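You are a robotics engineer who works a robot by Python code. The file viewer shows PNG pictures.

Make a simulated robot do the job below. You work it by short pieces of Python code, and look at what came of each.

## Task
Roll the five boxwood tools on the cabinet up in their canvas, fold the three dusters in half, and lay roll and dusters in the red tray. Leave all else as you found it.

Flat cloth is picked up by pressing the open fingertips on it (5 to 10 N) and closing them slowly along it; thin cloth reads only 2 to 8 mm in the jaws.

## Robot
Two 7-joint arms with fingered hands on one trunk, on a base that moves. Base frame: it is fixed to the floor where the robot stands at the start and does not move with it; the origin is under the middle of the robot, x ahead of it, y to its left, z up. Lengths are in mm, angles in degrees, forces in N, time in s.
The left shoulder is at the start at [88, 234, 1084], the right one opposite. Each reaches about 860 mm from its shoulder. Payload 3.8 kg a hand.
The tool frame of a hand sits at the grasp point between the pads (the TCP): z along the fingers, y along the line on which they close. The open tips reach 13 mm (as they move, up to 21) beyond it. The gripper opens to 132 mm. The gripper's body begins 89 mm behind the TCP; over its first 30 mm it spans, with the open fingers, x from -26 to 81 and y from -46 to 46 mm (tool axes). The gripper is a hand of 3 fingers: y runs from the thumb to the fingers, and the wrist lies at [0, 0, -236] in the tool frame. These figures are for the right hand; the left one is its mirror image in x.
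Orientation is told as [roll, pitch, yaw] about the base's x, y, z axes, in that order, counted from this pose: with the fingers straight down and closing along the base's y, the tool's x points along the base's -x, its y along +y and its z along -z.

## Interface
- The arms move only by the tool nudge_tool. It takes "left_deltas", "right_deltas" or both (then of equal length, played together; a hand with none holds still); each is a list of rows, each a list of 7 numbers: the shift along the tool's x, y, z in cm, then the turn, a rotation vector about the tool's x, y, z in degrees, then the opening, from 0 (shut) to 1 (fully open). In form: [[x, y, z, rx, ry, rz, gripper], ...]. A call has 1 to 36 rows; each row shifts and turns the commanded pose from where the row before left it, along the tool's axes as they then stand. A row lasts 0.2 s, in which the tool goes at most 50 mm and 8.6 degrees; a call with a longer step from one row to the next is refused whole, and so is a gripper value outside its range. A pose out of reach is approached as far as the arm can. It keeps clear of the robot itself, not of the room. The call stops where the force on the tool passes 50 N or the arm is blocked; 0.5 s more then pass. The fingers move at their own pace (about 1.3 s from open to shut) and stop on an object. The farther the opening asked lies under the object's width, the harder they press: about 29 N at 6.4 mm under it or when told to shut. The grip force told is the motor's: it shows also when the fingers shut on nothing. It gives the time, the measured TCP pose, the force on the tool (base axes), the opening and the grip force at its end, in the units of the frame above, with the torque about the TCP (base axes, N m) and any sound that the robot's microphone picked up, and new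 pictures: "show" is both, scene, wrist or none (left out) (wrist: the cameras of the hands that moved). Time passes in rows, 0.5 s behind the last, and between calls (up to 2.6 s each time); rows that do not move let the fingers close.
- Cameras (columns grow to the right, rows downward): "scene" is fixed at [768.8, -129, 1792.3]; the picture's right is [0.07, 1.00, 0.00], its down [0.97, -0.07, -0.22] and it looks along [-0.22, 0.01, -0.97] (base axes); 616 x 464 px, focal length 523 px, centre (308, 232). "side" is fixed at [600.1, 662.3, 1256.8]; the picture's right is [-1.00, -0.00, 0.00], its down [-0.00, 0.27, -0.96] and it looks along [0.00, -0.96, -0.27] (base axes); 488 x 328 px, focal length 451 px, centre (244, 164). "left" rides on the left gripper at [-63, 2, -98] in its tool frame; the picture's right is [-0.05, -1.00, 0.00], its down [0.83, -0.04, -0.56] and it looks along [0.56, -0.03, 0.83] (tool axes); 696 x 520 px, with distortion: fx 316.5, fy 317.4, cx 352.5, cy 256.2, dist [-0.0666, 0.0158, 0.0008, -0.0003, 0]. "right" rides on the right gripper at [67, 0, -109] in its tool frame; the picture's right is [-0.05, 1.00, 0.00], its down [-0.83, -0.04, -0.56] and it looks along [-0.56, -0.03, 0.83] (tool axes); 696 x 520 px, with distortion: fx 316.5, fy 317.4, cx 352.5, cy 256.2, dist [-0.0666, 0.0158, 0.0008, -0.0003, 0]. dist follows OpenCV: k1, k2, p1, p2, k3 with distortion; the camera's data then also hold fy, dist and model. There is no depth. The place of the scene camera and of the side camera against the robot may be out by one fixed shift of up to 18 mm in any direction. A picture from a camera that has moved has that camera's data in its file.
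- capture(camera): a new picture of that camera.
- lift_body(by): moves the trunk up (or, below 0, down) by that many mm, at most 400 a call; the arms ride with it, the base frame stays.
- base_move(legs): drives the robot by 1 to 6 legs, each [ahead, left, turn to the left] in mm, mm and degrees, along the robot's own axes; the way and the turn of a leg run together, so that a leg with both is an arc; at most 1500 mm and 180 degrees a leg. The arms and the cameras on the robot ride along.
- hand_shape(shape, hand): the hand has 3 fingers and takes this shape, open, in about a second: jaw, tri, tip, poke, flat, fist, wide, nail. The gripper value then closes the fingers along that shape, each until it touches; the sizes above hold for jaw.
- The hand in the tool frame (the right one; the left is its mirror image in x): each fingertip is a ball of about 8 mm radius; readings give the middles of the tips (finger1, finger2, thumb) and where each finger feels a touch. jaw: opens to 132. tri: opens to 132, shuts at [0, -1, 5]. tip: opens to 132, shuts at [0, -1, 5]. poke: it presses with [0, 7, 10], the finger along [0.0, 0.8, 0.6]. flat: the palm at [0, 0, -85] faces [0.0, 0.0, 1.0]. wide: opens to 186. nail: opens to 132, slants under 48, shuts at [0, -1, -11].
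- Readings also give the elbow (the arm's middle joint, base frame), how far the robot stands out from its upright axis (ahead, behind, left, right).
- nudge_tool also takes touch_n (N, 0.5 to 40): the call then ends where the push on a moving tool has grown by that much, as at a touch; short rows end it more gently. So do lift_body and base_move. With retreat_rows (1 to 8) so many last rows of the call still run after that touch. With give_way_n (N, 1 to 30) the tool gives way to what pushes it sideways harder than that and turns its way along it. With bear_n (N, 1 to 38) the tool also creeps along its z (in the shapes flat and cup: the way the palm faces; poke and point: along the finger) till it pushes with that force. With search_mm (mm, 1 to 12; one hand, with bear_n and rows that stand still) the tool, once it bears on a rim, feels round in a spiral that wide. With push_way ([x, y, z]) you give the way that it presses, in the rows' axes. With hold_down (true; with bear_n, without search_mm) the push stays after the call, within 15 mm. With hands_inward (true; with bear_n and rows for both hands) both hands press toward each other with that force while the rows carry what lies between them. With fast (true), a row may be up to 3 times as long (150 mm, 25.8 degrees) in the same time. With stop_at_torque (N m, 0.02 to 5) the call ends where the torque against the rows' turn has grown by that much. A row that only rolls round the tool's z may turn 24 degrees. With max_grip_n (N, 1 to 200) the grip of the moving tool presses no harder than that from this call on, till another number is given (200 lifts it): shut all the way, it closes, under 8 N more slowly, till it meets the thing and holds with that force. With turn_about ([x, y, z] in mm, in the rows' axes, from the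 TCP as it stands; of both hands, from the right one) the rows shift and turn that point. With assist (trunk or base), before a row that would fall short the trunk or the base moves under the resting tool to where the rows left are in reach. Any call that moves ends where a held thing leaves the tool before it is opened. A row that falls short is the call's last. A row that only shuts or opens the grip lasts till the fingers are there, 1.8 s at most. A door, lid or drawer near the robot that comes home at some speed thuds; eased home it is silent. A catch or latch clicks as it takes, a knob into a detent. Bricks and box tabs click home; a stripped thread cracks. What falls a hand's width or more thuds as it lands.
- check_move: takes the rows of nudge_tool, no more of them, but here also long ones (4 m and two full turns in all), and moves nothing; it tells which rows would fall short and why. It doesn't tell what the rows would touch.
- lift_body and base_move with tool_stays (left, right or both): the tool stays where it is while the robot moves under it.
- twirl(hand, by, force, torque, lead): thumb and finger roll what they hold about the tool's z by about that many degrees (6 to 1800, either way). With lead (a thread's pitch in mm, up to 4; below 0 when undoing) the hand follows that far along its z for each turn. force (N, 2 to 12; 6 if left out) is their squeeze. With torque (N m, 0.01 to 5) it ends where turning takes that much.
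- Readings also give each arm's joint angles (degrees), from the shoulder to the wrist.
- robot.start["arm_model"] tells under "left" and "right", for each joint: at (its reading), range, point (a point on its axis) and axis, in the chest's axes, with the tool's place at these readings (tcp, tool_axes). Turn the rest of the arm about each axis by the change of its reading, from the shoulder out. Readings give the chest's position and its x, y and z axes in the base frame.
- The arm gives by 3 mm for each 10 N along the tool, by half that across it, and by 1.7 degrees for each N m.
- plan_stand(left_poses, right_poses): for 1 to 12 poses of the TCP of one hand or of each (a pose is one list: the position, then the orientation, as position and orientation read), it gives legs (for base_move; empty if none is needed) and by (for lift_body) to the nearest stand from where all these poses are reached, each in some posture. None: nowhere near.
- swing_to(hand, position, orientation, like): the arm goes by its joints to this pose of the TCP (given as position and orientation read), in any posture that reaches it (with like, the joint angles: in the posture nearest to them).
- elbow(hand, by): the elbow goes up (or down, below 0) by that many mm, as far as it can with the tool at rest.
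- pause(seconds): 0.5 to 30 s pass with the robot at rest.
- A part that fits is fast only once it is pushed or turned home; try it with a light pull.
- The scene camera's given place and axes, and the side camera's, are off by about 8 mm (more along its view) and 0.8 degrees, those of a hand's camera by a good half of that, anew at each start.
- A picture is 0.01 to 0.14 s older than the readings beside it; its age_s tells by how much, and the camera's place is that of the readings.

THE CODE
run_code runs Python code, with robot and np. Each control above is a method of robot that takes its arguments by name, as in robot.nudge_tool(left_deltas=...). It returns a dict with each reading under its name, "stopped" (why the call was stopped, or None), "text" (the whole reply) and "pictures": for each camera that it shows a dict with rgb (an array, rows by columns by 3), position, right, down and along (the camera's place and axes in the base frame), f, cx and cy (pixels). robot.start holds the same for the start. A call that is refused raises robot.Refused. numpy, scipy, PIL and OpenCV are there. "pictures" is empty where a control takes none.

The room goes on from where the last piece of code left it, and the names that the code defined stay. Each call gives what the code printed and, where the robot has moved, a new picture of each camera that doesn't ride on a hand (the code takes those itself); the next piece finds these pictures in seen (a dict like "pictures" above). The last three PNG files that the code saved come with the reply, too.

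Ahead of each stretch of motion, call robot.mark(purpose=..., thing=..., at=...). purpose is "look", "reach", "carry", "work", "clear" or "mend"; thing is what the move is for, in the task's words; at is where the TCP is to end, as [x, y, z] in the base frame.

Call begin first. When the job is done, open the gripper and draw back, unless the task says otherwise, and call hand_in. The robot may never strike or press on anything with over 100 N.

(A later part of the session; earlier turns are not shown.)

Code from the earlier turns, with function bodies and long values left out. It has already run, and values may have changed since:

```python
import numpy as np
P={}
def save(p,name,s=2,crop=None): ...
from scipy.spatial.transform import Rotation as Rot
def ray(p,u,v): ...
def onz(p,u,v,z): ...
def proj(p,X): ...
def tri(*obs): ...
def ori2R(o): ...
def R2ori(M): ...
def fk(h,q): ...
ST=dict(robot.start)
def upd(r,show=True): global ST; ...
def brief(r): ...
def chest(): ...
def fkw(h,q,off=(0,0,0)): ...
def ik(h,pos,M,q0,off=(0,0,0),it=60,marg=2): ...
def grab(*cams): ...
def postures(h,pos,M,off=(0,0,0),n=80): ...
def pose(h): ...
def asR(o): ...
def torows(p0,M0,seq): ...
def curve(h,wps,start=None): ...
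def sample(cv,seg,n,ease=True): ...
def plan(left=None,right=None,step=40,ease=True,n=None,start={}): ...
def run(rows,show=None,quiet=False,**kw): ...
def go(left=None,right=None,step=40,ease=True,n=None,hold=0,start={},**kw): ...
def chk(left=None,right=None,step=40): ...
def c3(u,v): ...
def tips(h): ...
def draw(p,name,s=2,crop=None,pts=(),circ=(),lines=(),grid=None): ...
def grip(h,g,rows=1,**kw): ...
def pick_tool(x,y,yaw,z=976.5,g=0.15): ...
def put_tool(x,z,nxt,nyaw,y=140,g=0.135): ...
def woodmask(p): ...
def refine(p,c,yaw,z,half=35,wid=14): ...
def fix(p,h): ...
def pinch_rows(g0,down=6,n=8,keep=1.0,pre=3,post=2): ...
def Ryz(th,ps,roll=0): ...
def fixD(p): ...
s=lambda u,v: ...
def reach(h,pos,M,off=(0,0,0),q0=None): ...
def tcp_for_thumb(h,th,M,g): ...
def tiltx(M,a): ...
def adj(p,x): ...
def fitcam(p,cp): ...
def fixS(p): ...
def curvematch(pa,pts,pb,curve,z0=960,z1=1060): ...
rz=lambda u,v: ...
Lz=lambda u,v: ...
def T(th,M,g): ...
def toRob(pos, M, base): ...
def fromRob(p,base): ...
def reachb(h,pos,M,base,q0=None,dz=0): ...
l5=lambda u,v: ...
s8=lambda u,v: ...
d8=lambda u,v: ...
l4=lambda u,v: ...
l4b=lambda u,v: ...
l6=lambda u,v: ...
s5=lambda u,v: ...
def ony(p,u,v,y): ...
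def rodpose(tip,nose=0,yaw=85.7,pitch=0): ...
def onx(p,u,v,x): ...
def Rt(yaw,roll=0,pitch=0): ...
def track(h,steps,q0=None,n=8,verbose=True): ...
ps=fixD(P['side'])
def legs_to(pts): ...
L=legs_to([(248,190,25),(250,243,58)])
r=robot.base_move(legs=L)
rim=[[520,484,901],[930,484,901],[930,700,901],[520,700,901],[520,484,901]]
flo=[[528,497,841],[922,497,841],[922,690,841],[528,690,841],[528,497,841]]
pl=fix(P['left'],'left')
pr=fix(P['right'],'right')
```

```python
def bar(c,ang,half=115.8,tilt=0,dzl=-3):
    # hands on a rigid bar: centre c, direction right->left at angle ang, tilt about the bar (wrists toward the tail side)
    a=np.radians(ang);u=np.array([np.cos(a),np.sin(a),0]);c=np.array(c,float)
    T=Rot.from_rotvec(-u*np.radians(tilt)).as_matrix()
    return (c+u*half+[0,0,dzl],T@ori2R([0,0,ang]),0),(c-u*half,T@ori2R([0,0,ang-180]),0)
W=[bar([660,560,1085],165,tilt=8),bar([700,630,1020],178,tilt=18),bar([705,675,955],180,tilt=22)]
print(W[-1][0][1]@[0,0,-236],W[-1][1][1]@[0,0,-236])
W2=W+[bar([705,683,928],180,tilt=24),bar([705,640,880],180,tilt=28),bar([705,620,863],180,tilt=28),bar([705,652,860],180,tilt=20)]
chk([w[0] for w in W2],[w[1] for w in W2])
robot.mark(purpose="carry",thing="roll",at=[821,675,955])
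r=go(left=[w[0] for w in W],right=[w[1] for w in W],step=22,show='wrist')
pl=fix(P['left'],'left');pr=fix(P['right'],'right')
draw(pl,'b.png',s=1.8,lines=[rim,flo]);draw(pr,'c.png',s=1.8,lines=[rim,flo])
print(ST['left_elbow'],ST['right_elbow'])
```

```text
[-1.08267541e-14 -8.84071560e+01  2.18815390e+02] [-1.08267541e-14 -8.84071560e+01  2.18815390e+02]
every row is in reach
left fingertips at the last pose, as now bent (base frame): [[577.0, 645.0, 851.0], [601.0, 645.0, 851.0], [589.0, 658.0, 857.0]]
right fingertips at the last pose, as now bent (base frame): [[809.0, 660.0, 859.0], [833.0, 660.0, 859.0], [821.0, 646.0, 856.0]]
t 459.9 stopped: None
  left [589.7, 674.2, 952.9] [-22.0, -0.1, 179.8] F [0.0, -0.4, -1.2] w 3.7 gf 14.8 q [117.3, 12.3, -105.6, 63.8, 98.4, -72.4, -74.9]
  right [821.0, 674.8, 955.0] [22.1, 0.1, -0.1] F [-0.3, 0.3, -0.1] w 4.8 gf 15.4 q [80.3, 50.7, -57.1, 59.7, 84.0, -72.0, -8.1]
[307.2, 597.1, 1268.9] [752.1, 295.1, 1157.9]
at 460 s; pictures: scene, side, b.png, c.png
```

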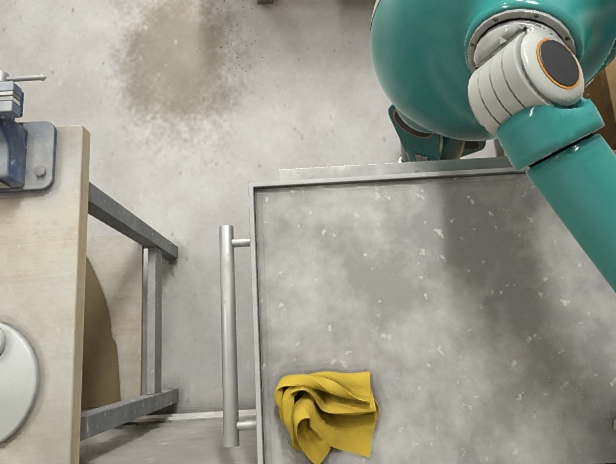

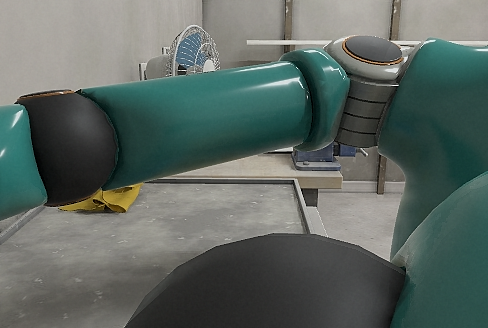

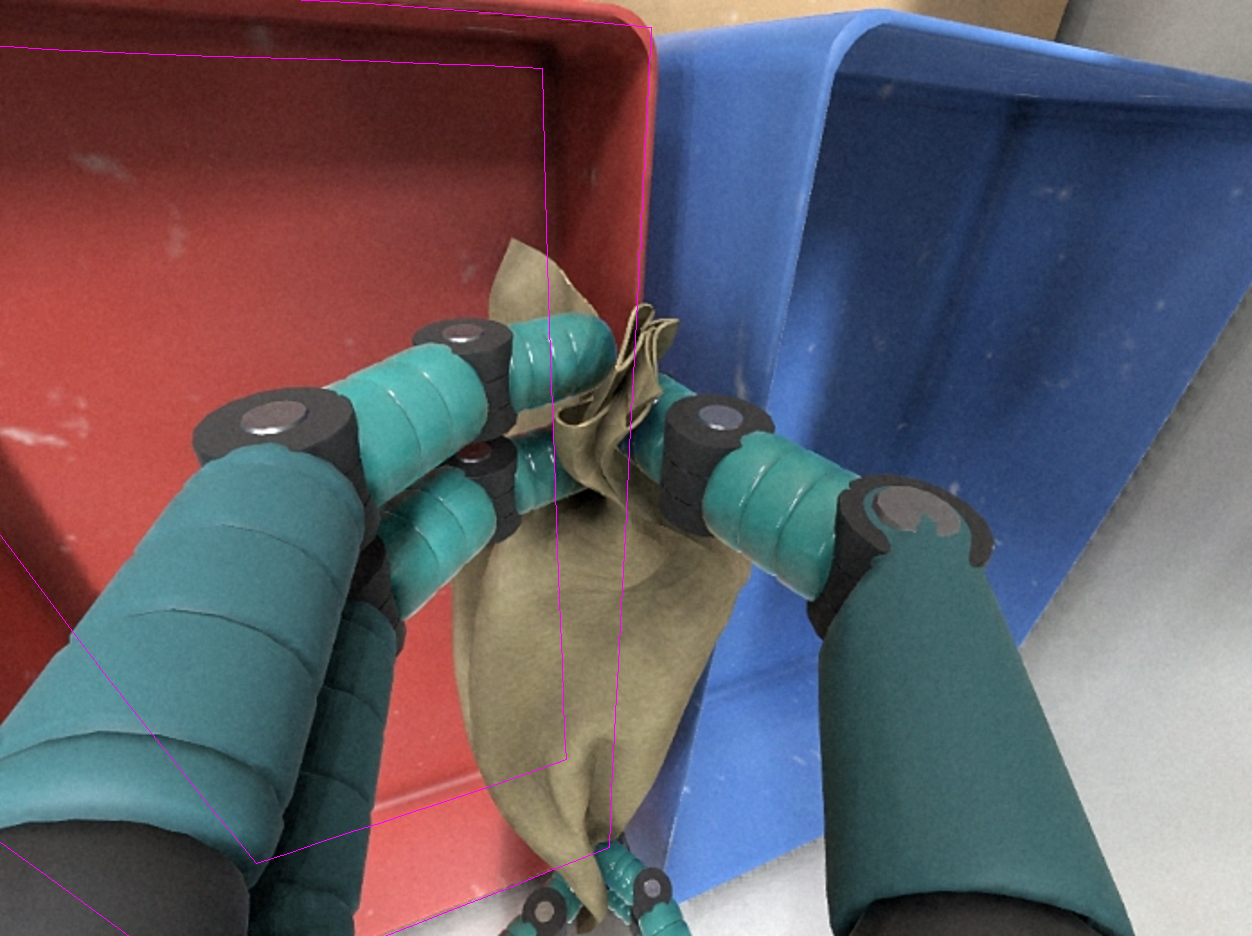

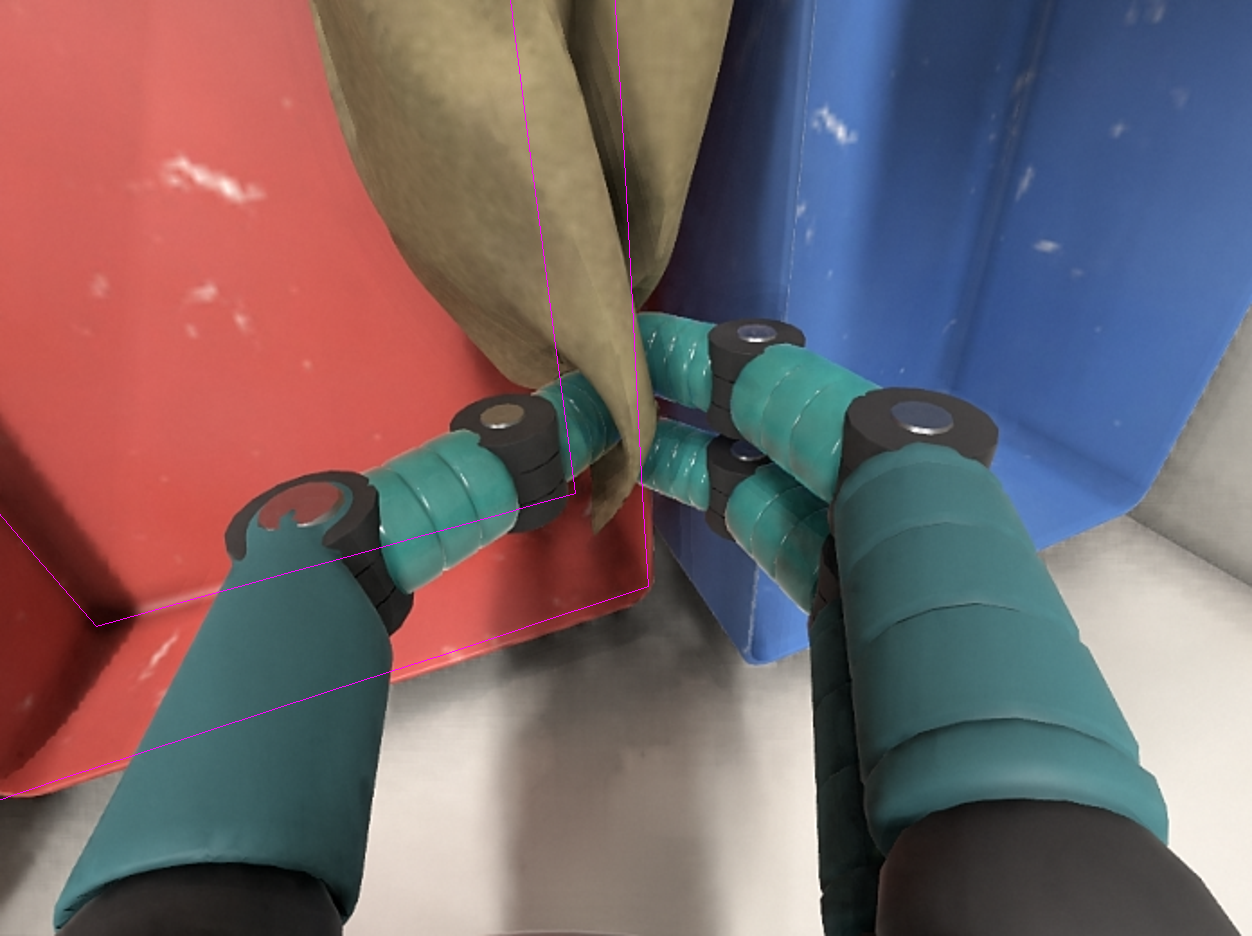

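```python
robot.mark(purpose="work",thing="roll (tuck its tail underneath in the red tray)",at=[821,636,888])
W=[bar([705,680,930],180,tilt=24),bar([705,660,908],180,tilt=26),bar([705,636,888],180,tilt=28)]
r=go(left=[w[0] for w in W],right=[w[1] for w in W],step=9,show='wrist')
pl=fix(P['left'],'left');pr=fix(P['right'],'right')
draw(pl,'b.png',s=1.8,grid=(841,range(550,901,50),range(500,701,25)));draw(pr,'c.png',s=1.8,grid=(841,range(550,901,50),range(500,701,25)))
```

```text
t 462.6 stopped: None
  left [588.4, 635.8, 883.6] [-27.8, 0.1, -179.9] F [-0.1, -0.2, -1.3] w 3.7 gf 15.0 q [115.2, 4.6, -111.6, 67.7, 91.2, -68.6, -60.3]
  right [820.2, 635.8, 887.8] [27.8, -0.3, 0.1] F [-0.3, 0.4, -0.1] w 4.6 gf 15.5 q [66.8, 58.1, -55.0, 74.9, 80.5, -59.3, -4.2]
at 463 s; pictures: scene, side, b.png, c.png
```

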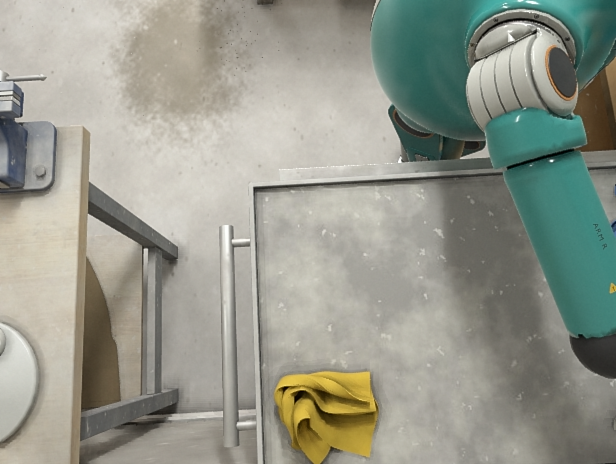

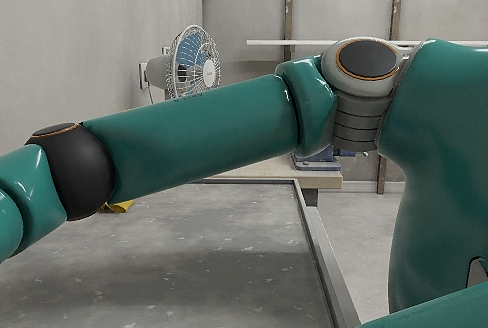

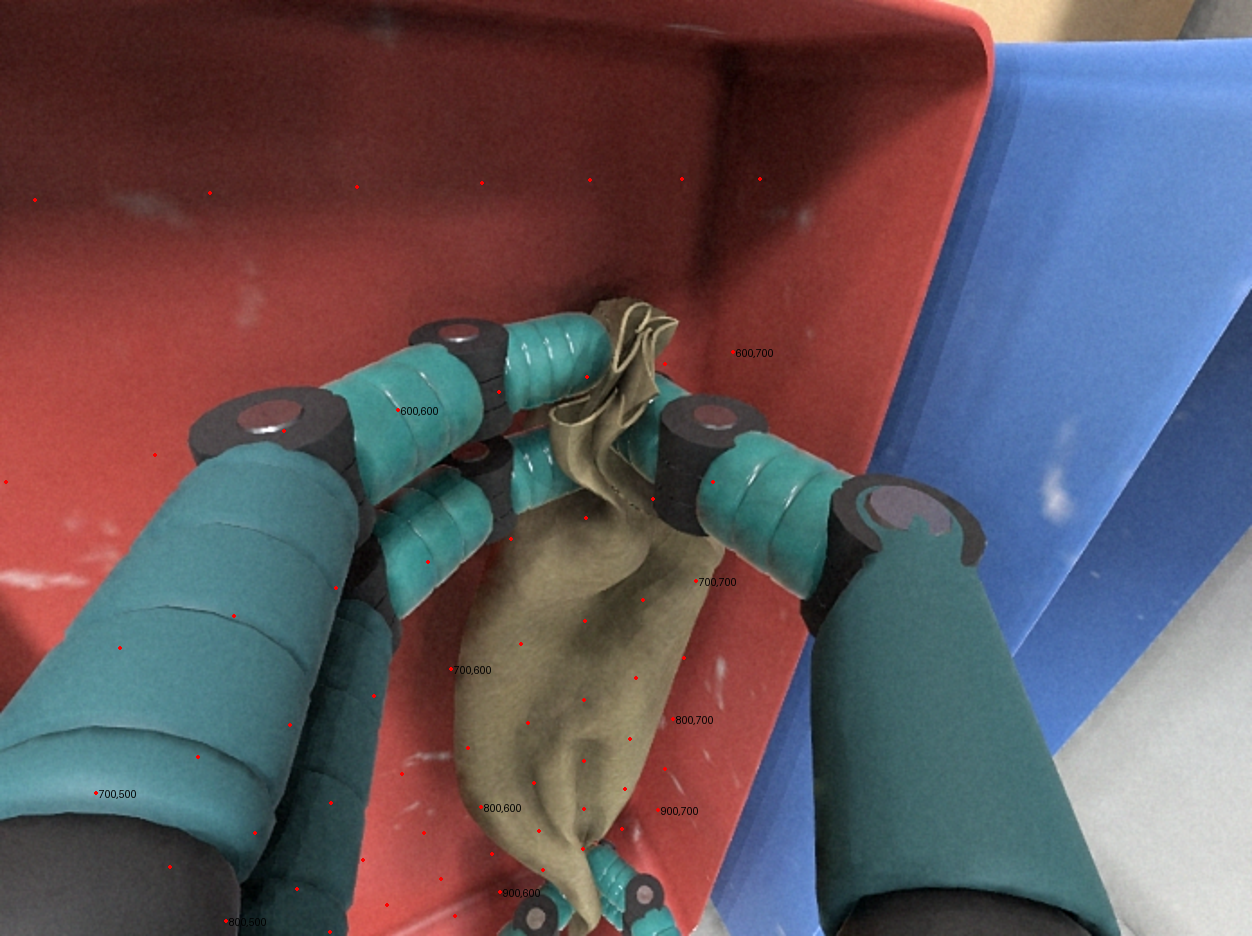

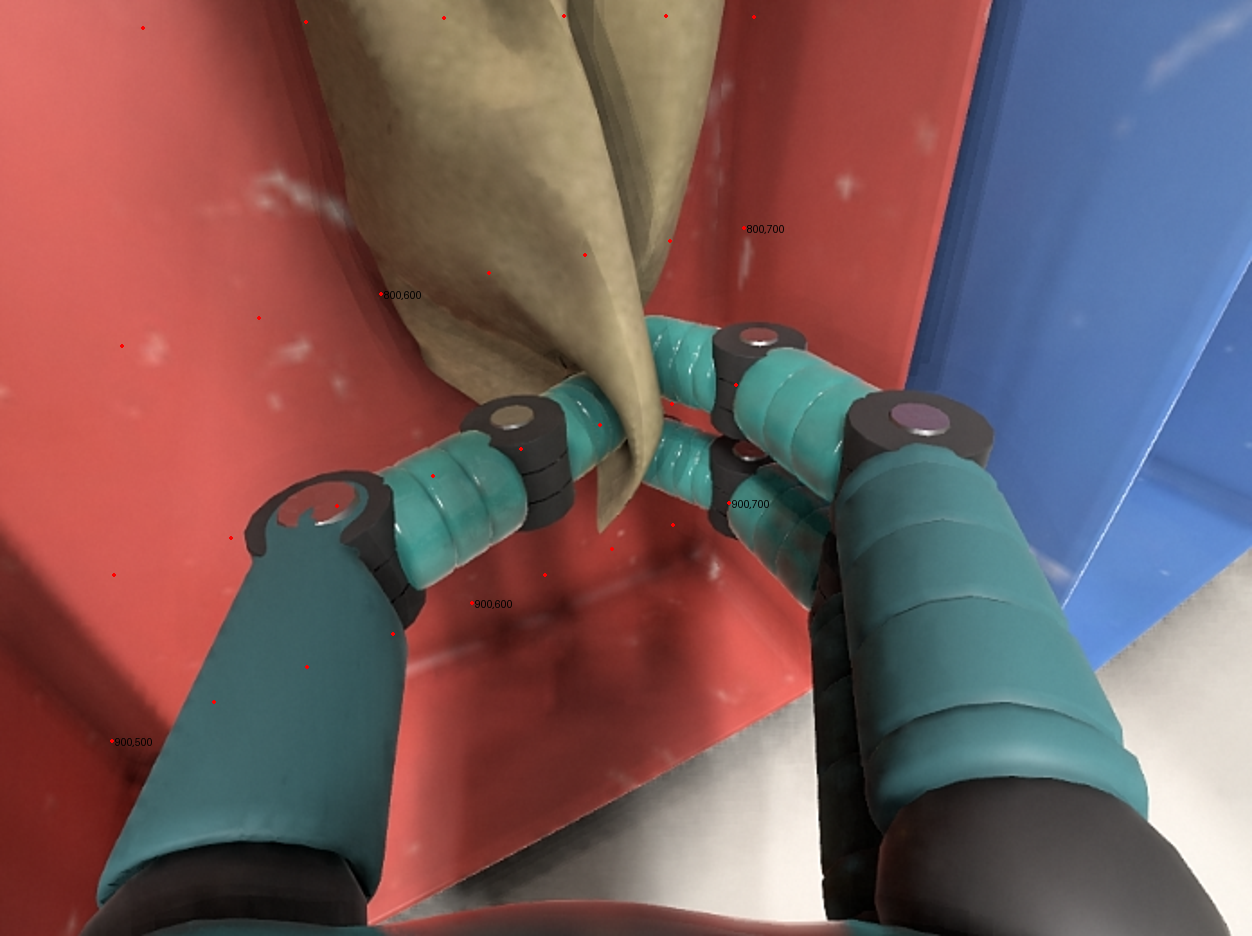

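```python
robot.mark(purpose="work",thing="roll (tuck its tail underneath in the red tray)",at=[821,598,864])
W=[bar([705,614,880],180,tilt=27),bar([705,598,866],180,tilt=25)]
r=go(left=[w[0] for w in W],right=[w[1] for w in W],step=8,hold=2,show='wrist')
pl=fix(P['left'],'left');pr=fix(P['right'],'right')
draw(pl,'b.png',s=1.8,grid=(841,range(550,901,50),range(500,701,25)));draw(pr,'c.png',s=1.8,grid=(841,range(550,901,50),range(500,701,25)))
print(ST['left_mean force'],ST['right_mean force'])
```

```text
t 464.6 stopped: None
  left [589.5, 598.6, 863.1] [-25.5, -0.1, -180.0] F [-0.2, -0.2, -1.1] w 3.7 gf 15.3 q [114.5, 1.4, -111.4, 68.2, 92.4, -68.0, -57.4]
  right [821.4, 598.6, 865.7] [25.1, 0.4, -0.1] F [-0.3, 0.3, 0.2] w 4.6 gf 14.8 q [63.7, 62.1, -56.7, 79.5, 81.7, -58.5, -3.3]
[-0.15, -0.31, -1.14] [-0.26, 0.3, 0.14]
at 465 s; pictures: scene, side, b.png, c.png
```

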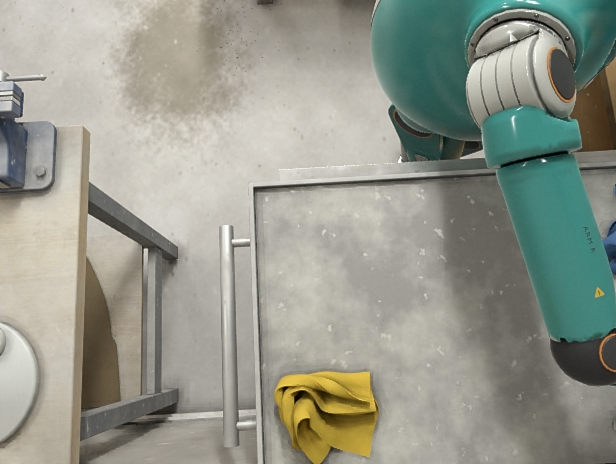

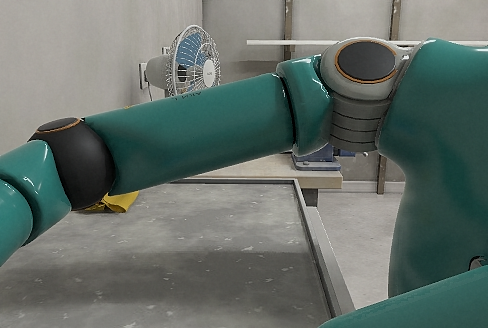

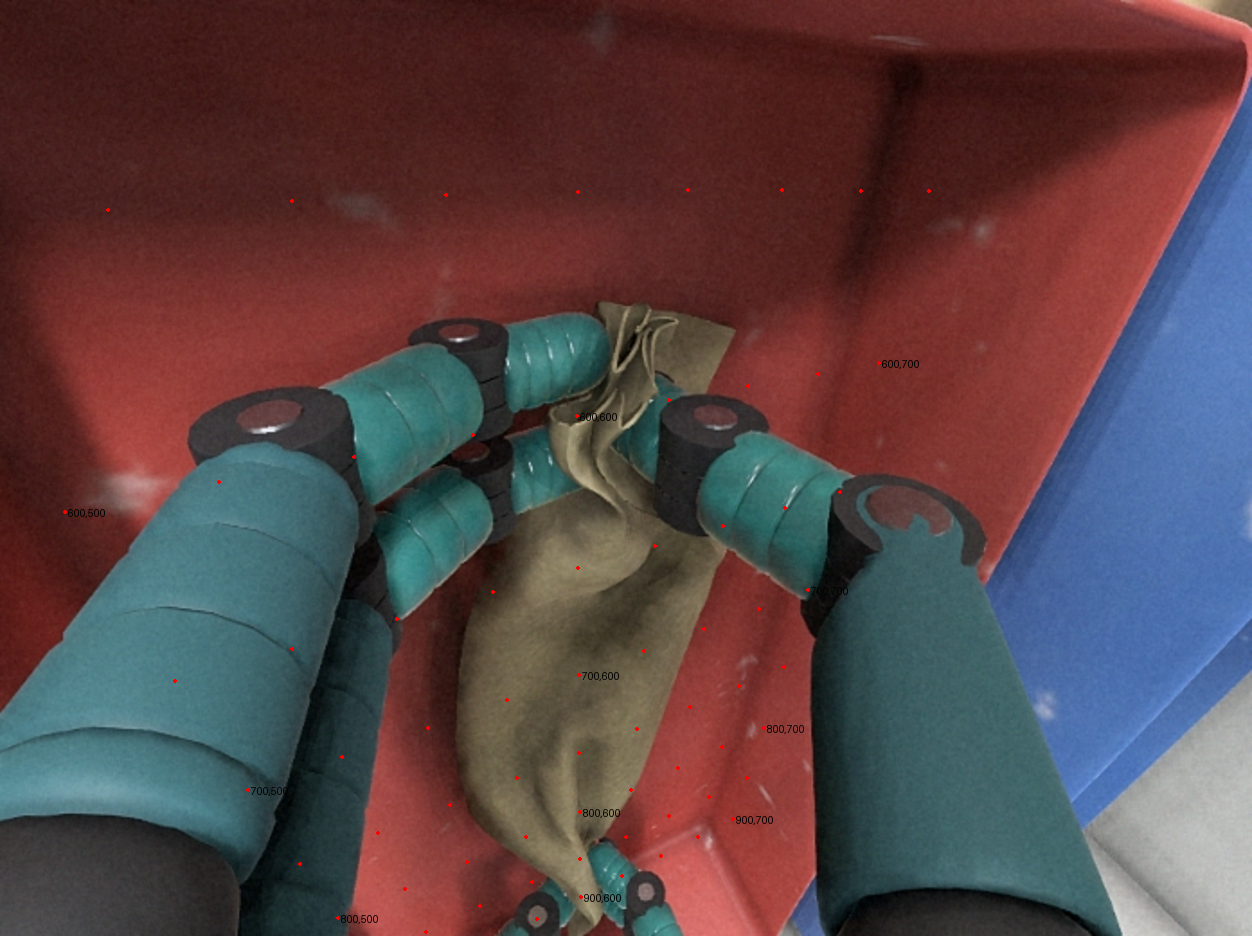

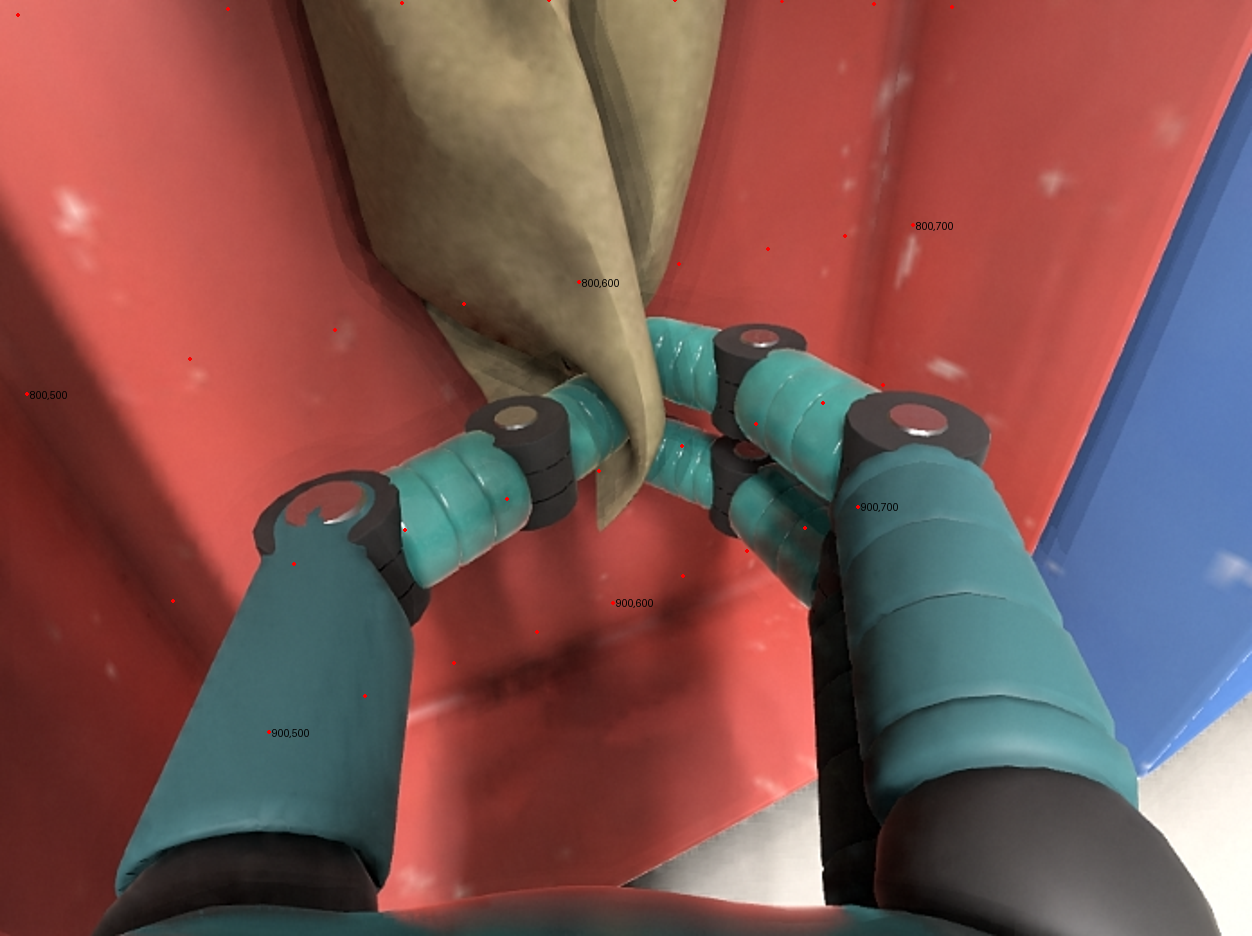

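```python
robot.mark(purpose="carry",thing="roll",at=[821,625,858])
W=[bar([705,593,858],180,tilt=24,dzl=-1)]
r=go(left=[w[0] for w in W],right=[w[1] for w in W],step=5,hold=2,quiet=True)
print(ST['left_mean force'],ST['right_mean force'],ST['left_position'],ST['right_position'])
if ST['left_mean force'][2]<1.5 and ST['right_mean force'][2]<2:
    W=[bar([705,622,858],180,tilt=24,dzl=-1)]
    r=go(left=[w[0] for w in W],right=[w[1] for w in W],step=7,show='wrist')
pl=fix(P['left'],'left');pr=fix(P['right'],'right')
draw(pl,'b.png',s=1.8,grid=(841,range(550,901,50),range(500,701,25)));draw(pr,'c.png',s=1.8,grid=(841,range(550,901,50),range(500,701,25)))
```

```text
[-0.34, -0.02, -0.81] [0.09, 0.53, 0.49] [589.5, 592.4, 857.5] [820.5, 592.6, 858.1]
t 467.8 stopped: None
  left [589.2, 622.2, 857.2] [-24.1, 0.0, 179.9] F [-0.1, -0.2, -1.0] w 3.7 gf 14.7 q [112.0, 3.4, -111.1, 65.9, 91.9, -66.9, -61.5]
  right [820.7, 622.1, 858.0] [24.0, -0.1, 0.0] F [-0.3, 0.2, 0.1] w 4.6 gf 15.4 q [66.2, 57.0, -57.5, 72.9, 80.6, -59.9, -4.8]
at 468 s; pictures: scene, side, b.png, c.png
```

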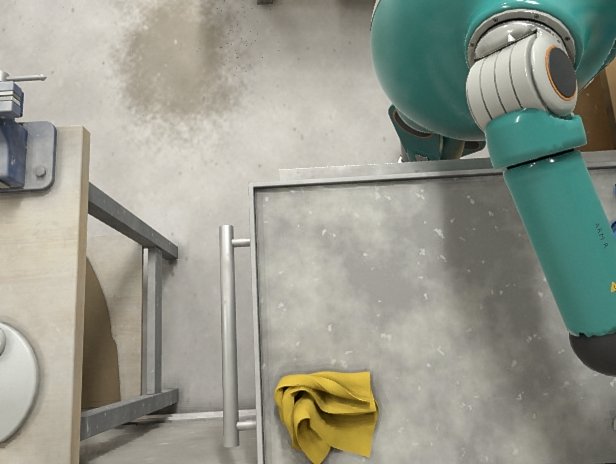

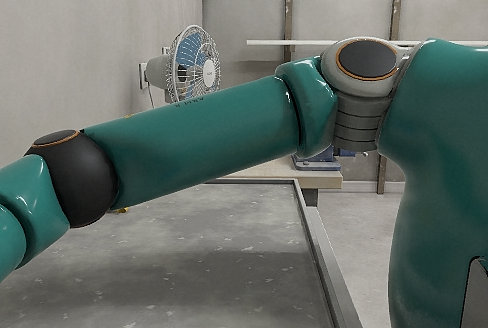

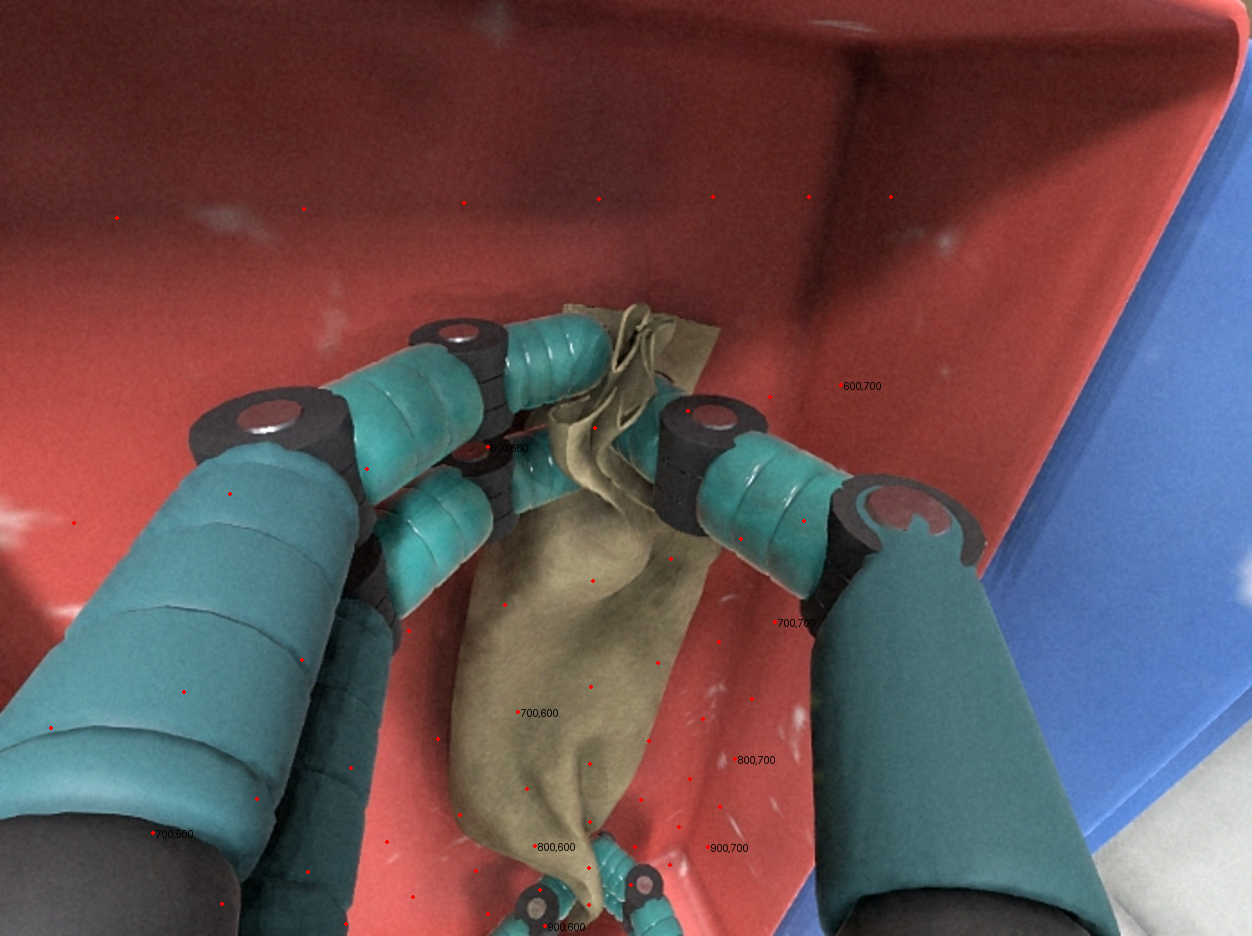

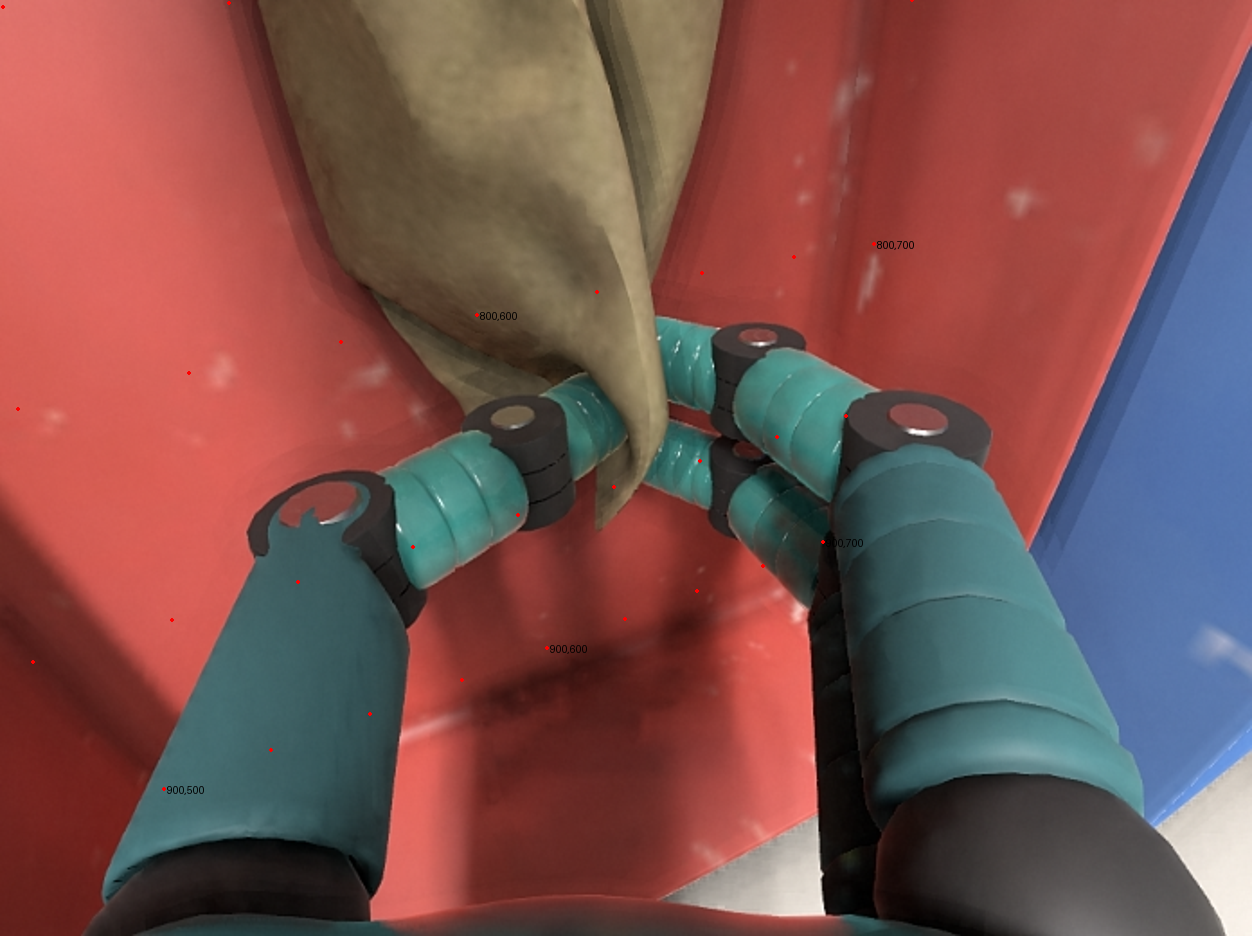

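```python
robot.mark(purpose="carry",thing="roll",at=[821,650,857])
W=[bar([705,652,857],180,tilt=24,dzl=-1),bar([705,648,857],180,tilt=24,dzl=-1)]
r=go(left=[w[0] for w in W],right=[w[1] for w in W],step=7,quiet=True)
robot.mark(purpose="clear",thing="roll",at=[855,640,925])
ML=W[0][0][1];MR=W[0][1][1]
r=go(left=[([589,648,860],ML,0.16),([588,648,865],ML,0.32)],right=[([821,648,861],MR,0.16),([822,648,866],MR,0.32)],n=3,ease=False,quiet=True)
r=go(left=[([570,647,871],ML,0.34),([560,644,892],ML,0.36),([562,634,925],ML,0.4)],right=[([842,647,872],MR,0.34),([855,644,893],MR,0.36),([856,634,925],MR,0.4)],step=14,show='wrist')
pl=fix(P['left'],'left');pr=fix(P['right'],'right')
draw(pl,'b.png',s=1.8,grid=(841,range(550,901,50),range(500,701,25)));draw(pr,'c.png',s=1.8,grid=(841,range(550,901,50),range(500,701,25)))
```

```text
t 473.5 stopped: None
  left [562.5, 634.2, 924.7] [-24.1, 0.0, 180.0] F [-0.3, -0.2, -0.7] w 53.1 gf 0.0 q [119.6, 12.9, -109.3, 77.8, 95.2, -68.7, -60.9]
  right [856.9, 634.7, 926.2] [23.7, 0.4, 0.1] F [-0.2, 0.3, 0.3] w 52.2 gf 0.1 q [73.8, 56.7, -55.9, 63.1, 86.6, -67.4, -12.9]
at 474 s; pictures: scene, side, b.png, c.png
```

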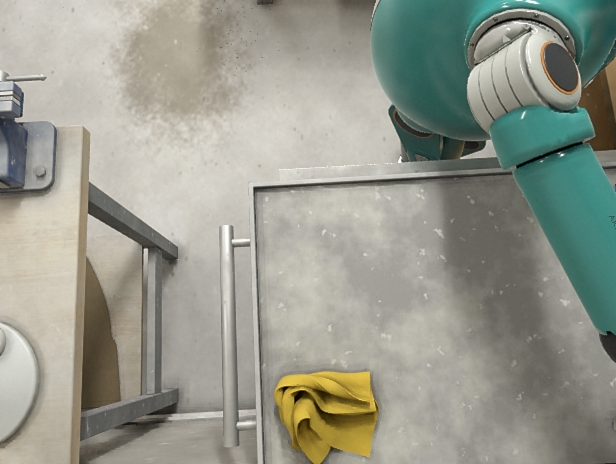

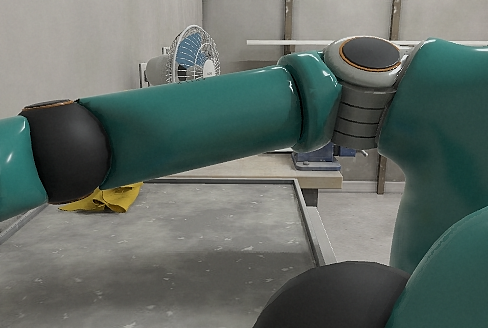

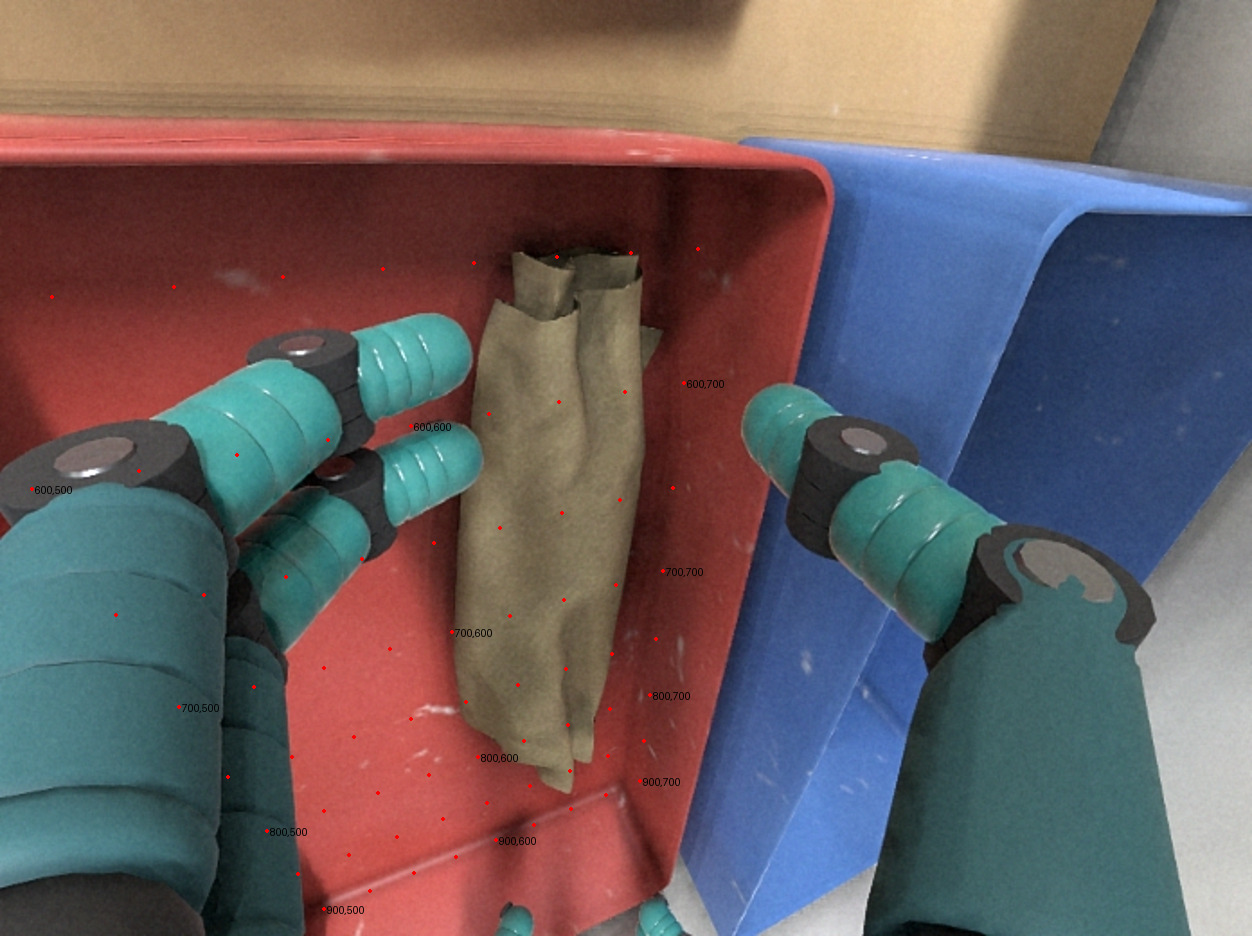

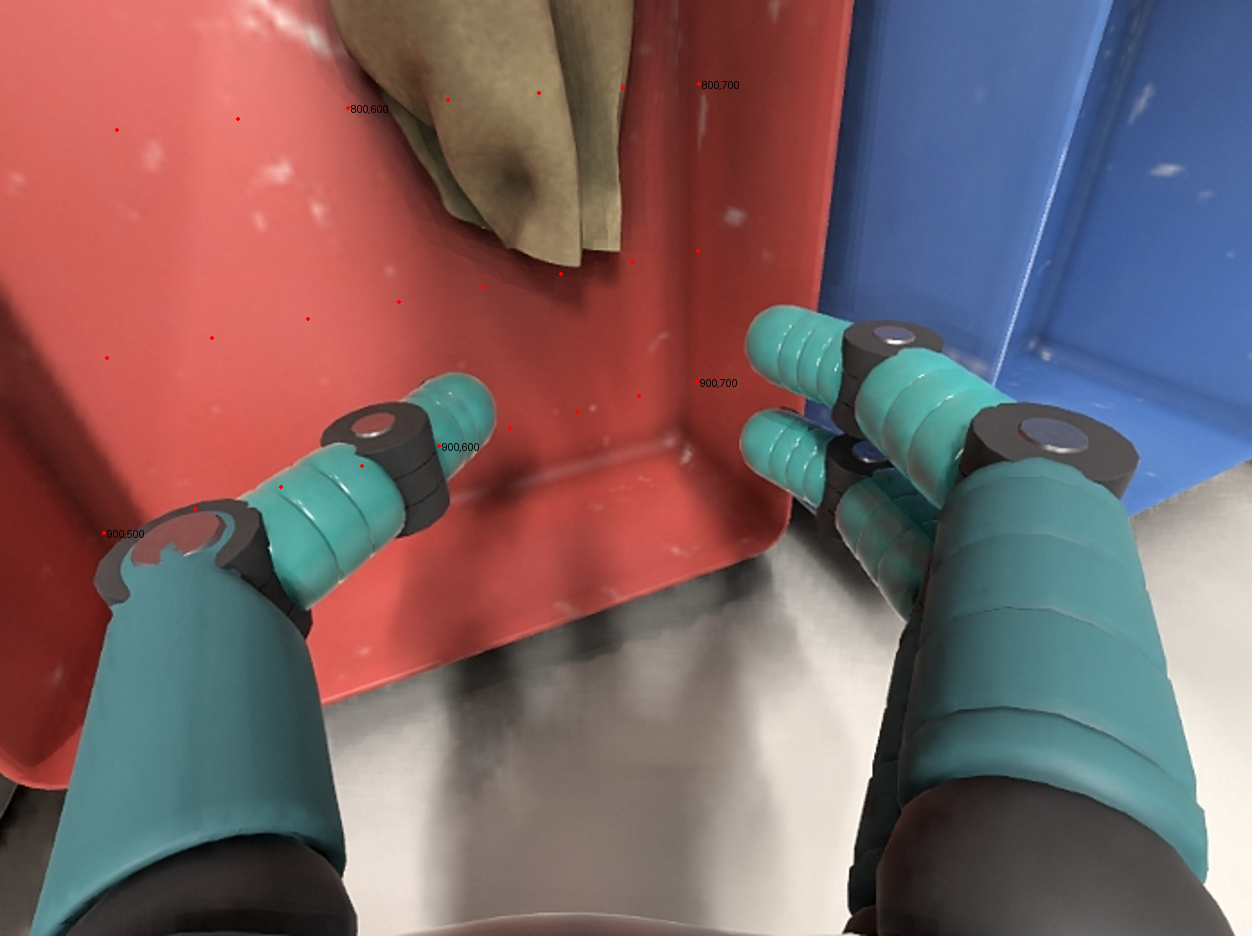

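```python
robot.mark(purpose="reach",thing="blue duster",at=[540,400,1090])
Lw=[([562,600,1010],Rt(178,18),0.4),([550,500,1085],Rt(168,8),0.4),([540,410,1090],Rt(160,0),0.4)]
Rw=[([850,600,1020],Rt(0,18),0.4),([810,510,1100],Rt(0,8),0.4),([760,400,1110],Rt(0,0),0.4)]
chk(Lw,Rw)
r=go(left=Lw,right=Rw,step=40,show='both')
pl=fix(P['left'],'left');pr=fix(P['right'],'right')
draw(pl,'b.png',s=1.8,grid=(962,range(500,951,50),range(200,501,50)));draw(pr,'c.png',s=1.8,grid=(962,range(500,951,50),range(200,501,50)))
```

```text
every row is in reach
left fingertips at the last pose, as now bent (base frame): [[516.0, 383.0, 1086.0], [539.0, 375.0, 1086.0], [552.0, 444.0, 1087.0]]
right fingertips at the last pose, as now bent (base frame): [[747.0, 433.0, 1103.0], [771.0, 433.0, 1103.0], [759.0, 364.0, 1104.0]]
t 476.6 stopped: None
  left [538.8, 411.1, 1091.0] [0.4, 0.0, 159.9] F [-0.2, 0.1, -0.4] w 53.4 gf 0.0 q [131.5, 17.4, -83.0, 87.8, 121.8, -80.1, -73.8]
  right [759.6, 399.4, 1108.2] [0.3, -0.3, 0.1] F [0.1, 0.2, 0.4] w 52.2 gf 0.1 q [84.2, 88.4, -50.8, 107.0, 106.5, -104.4, 10.3]
at 477 s; pictures: scene, side, b.png, c.png
```

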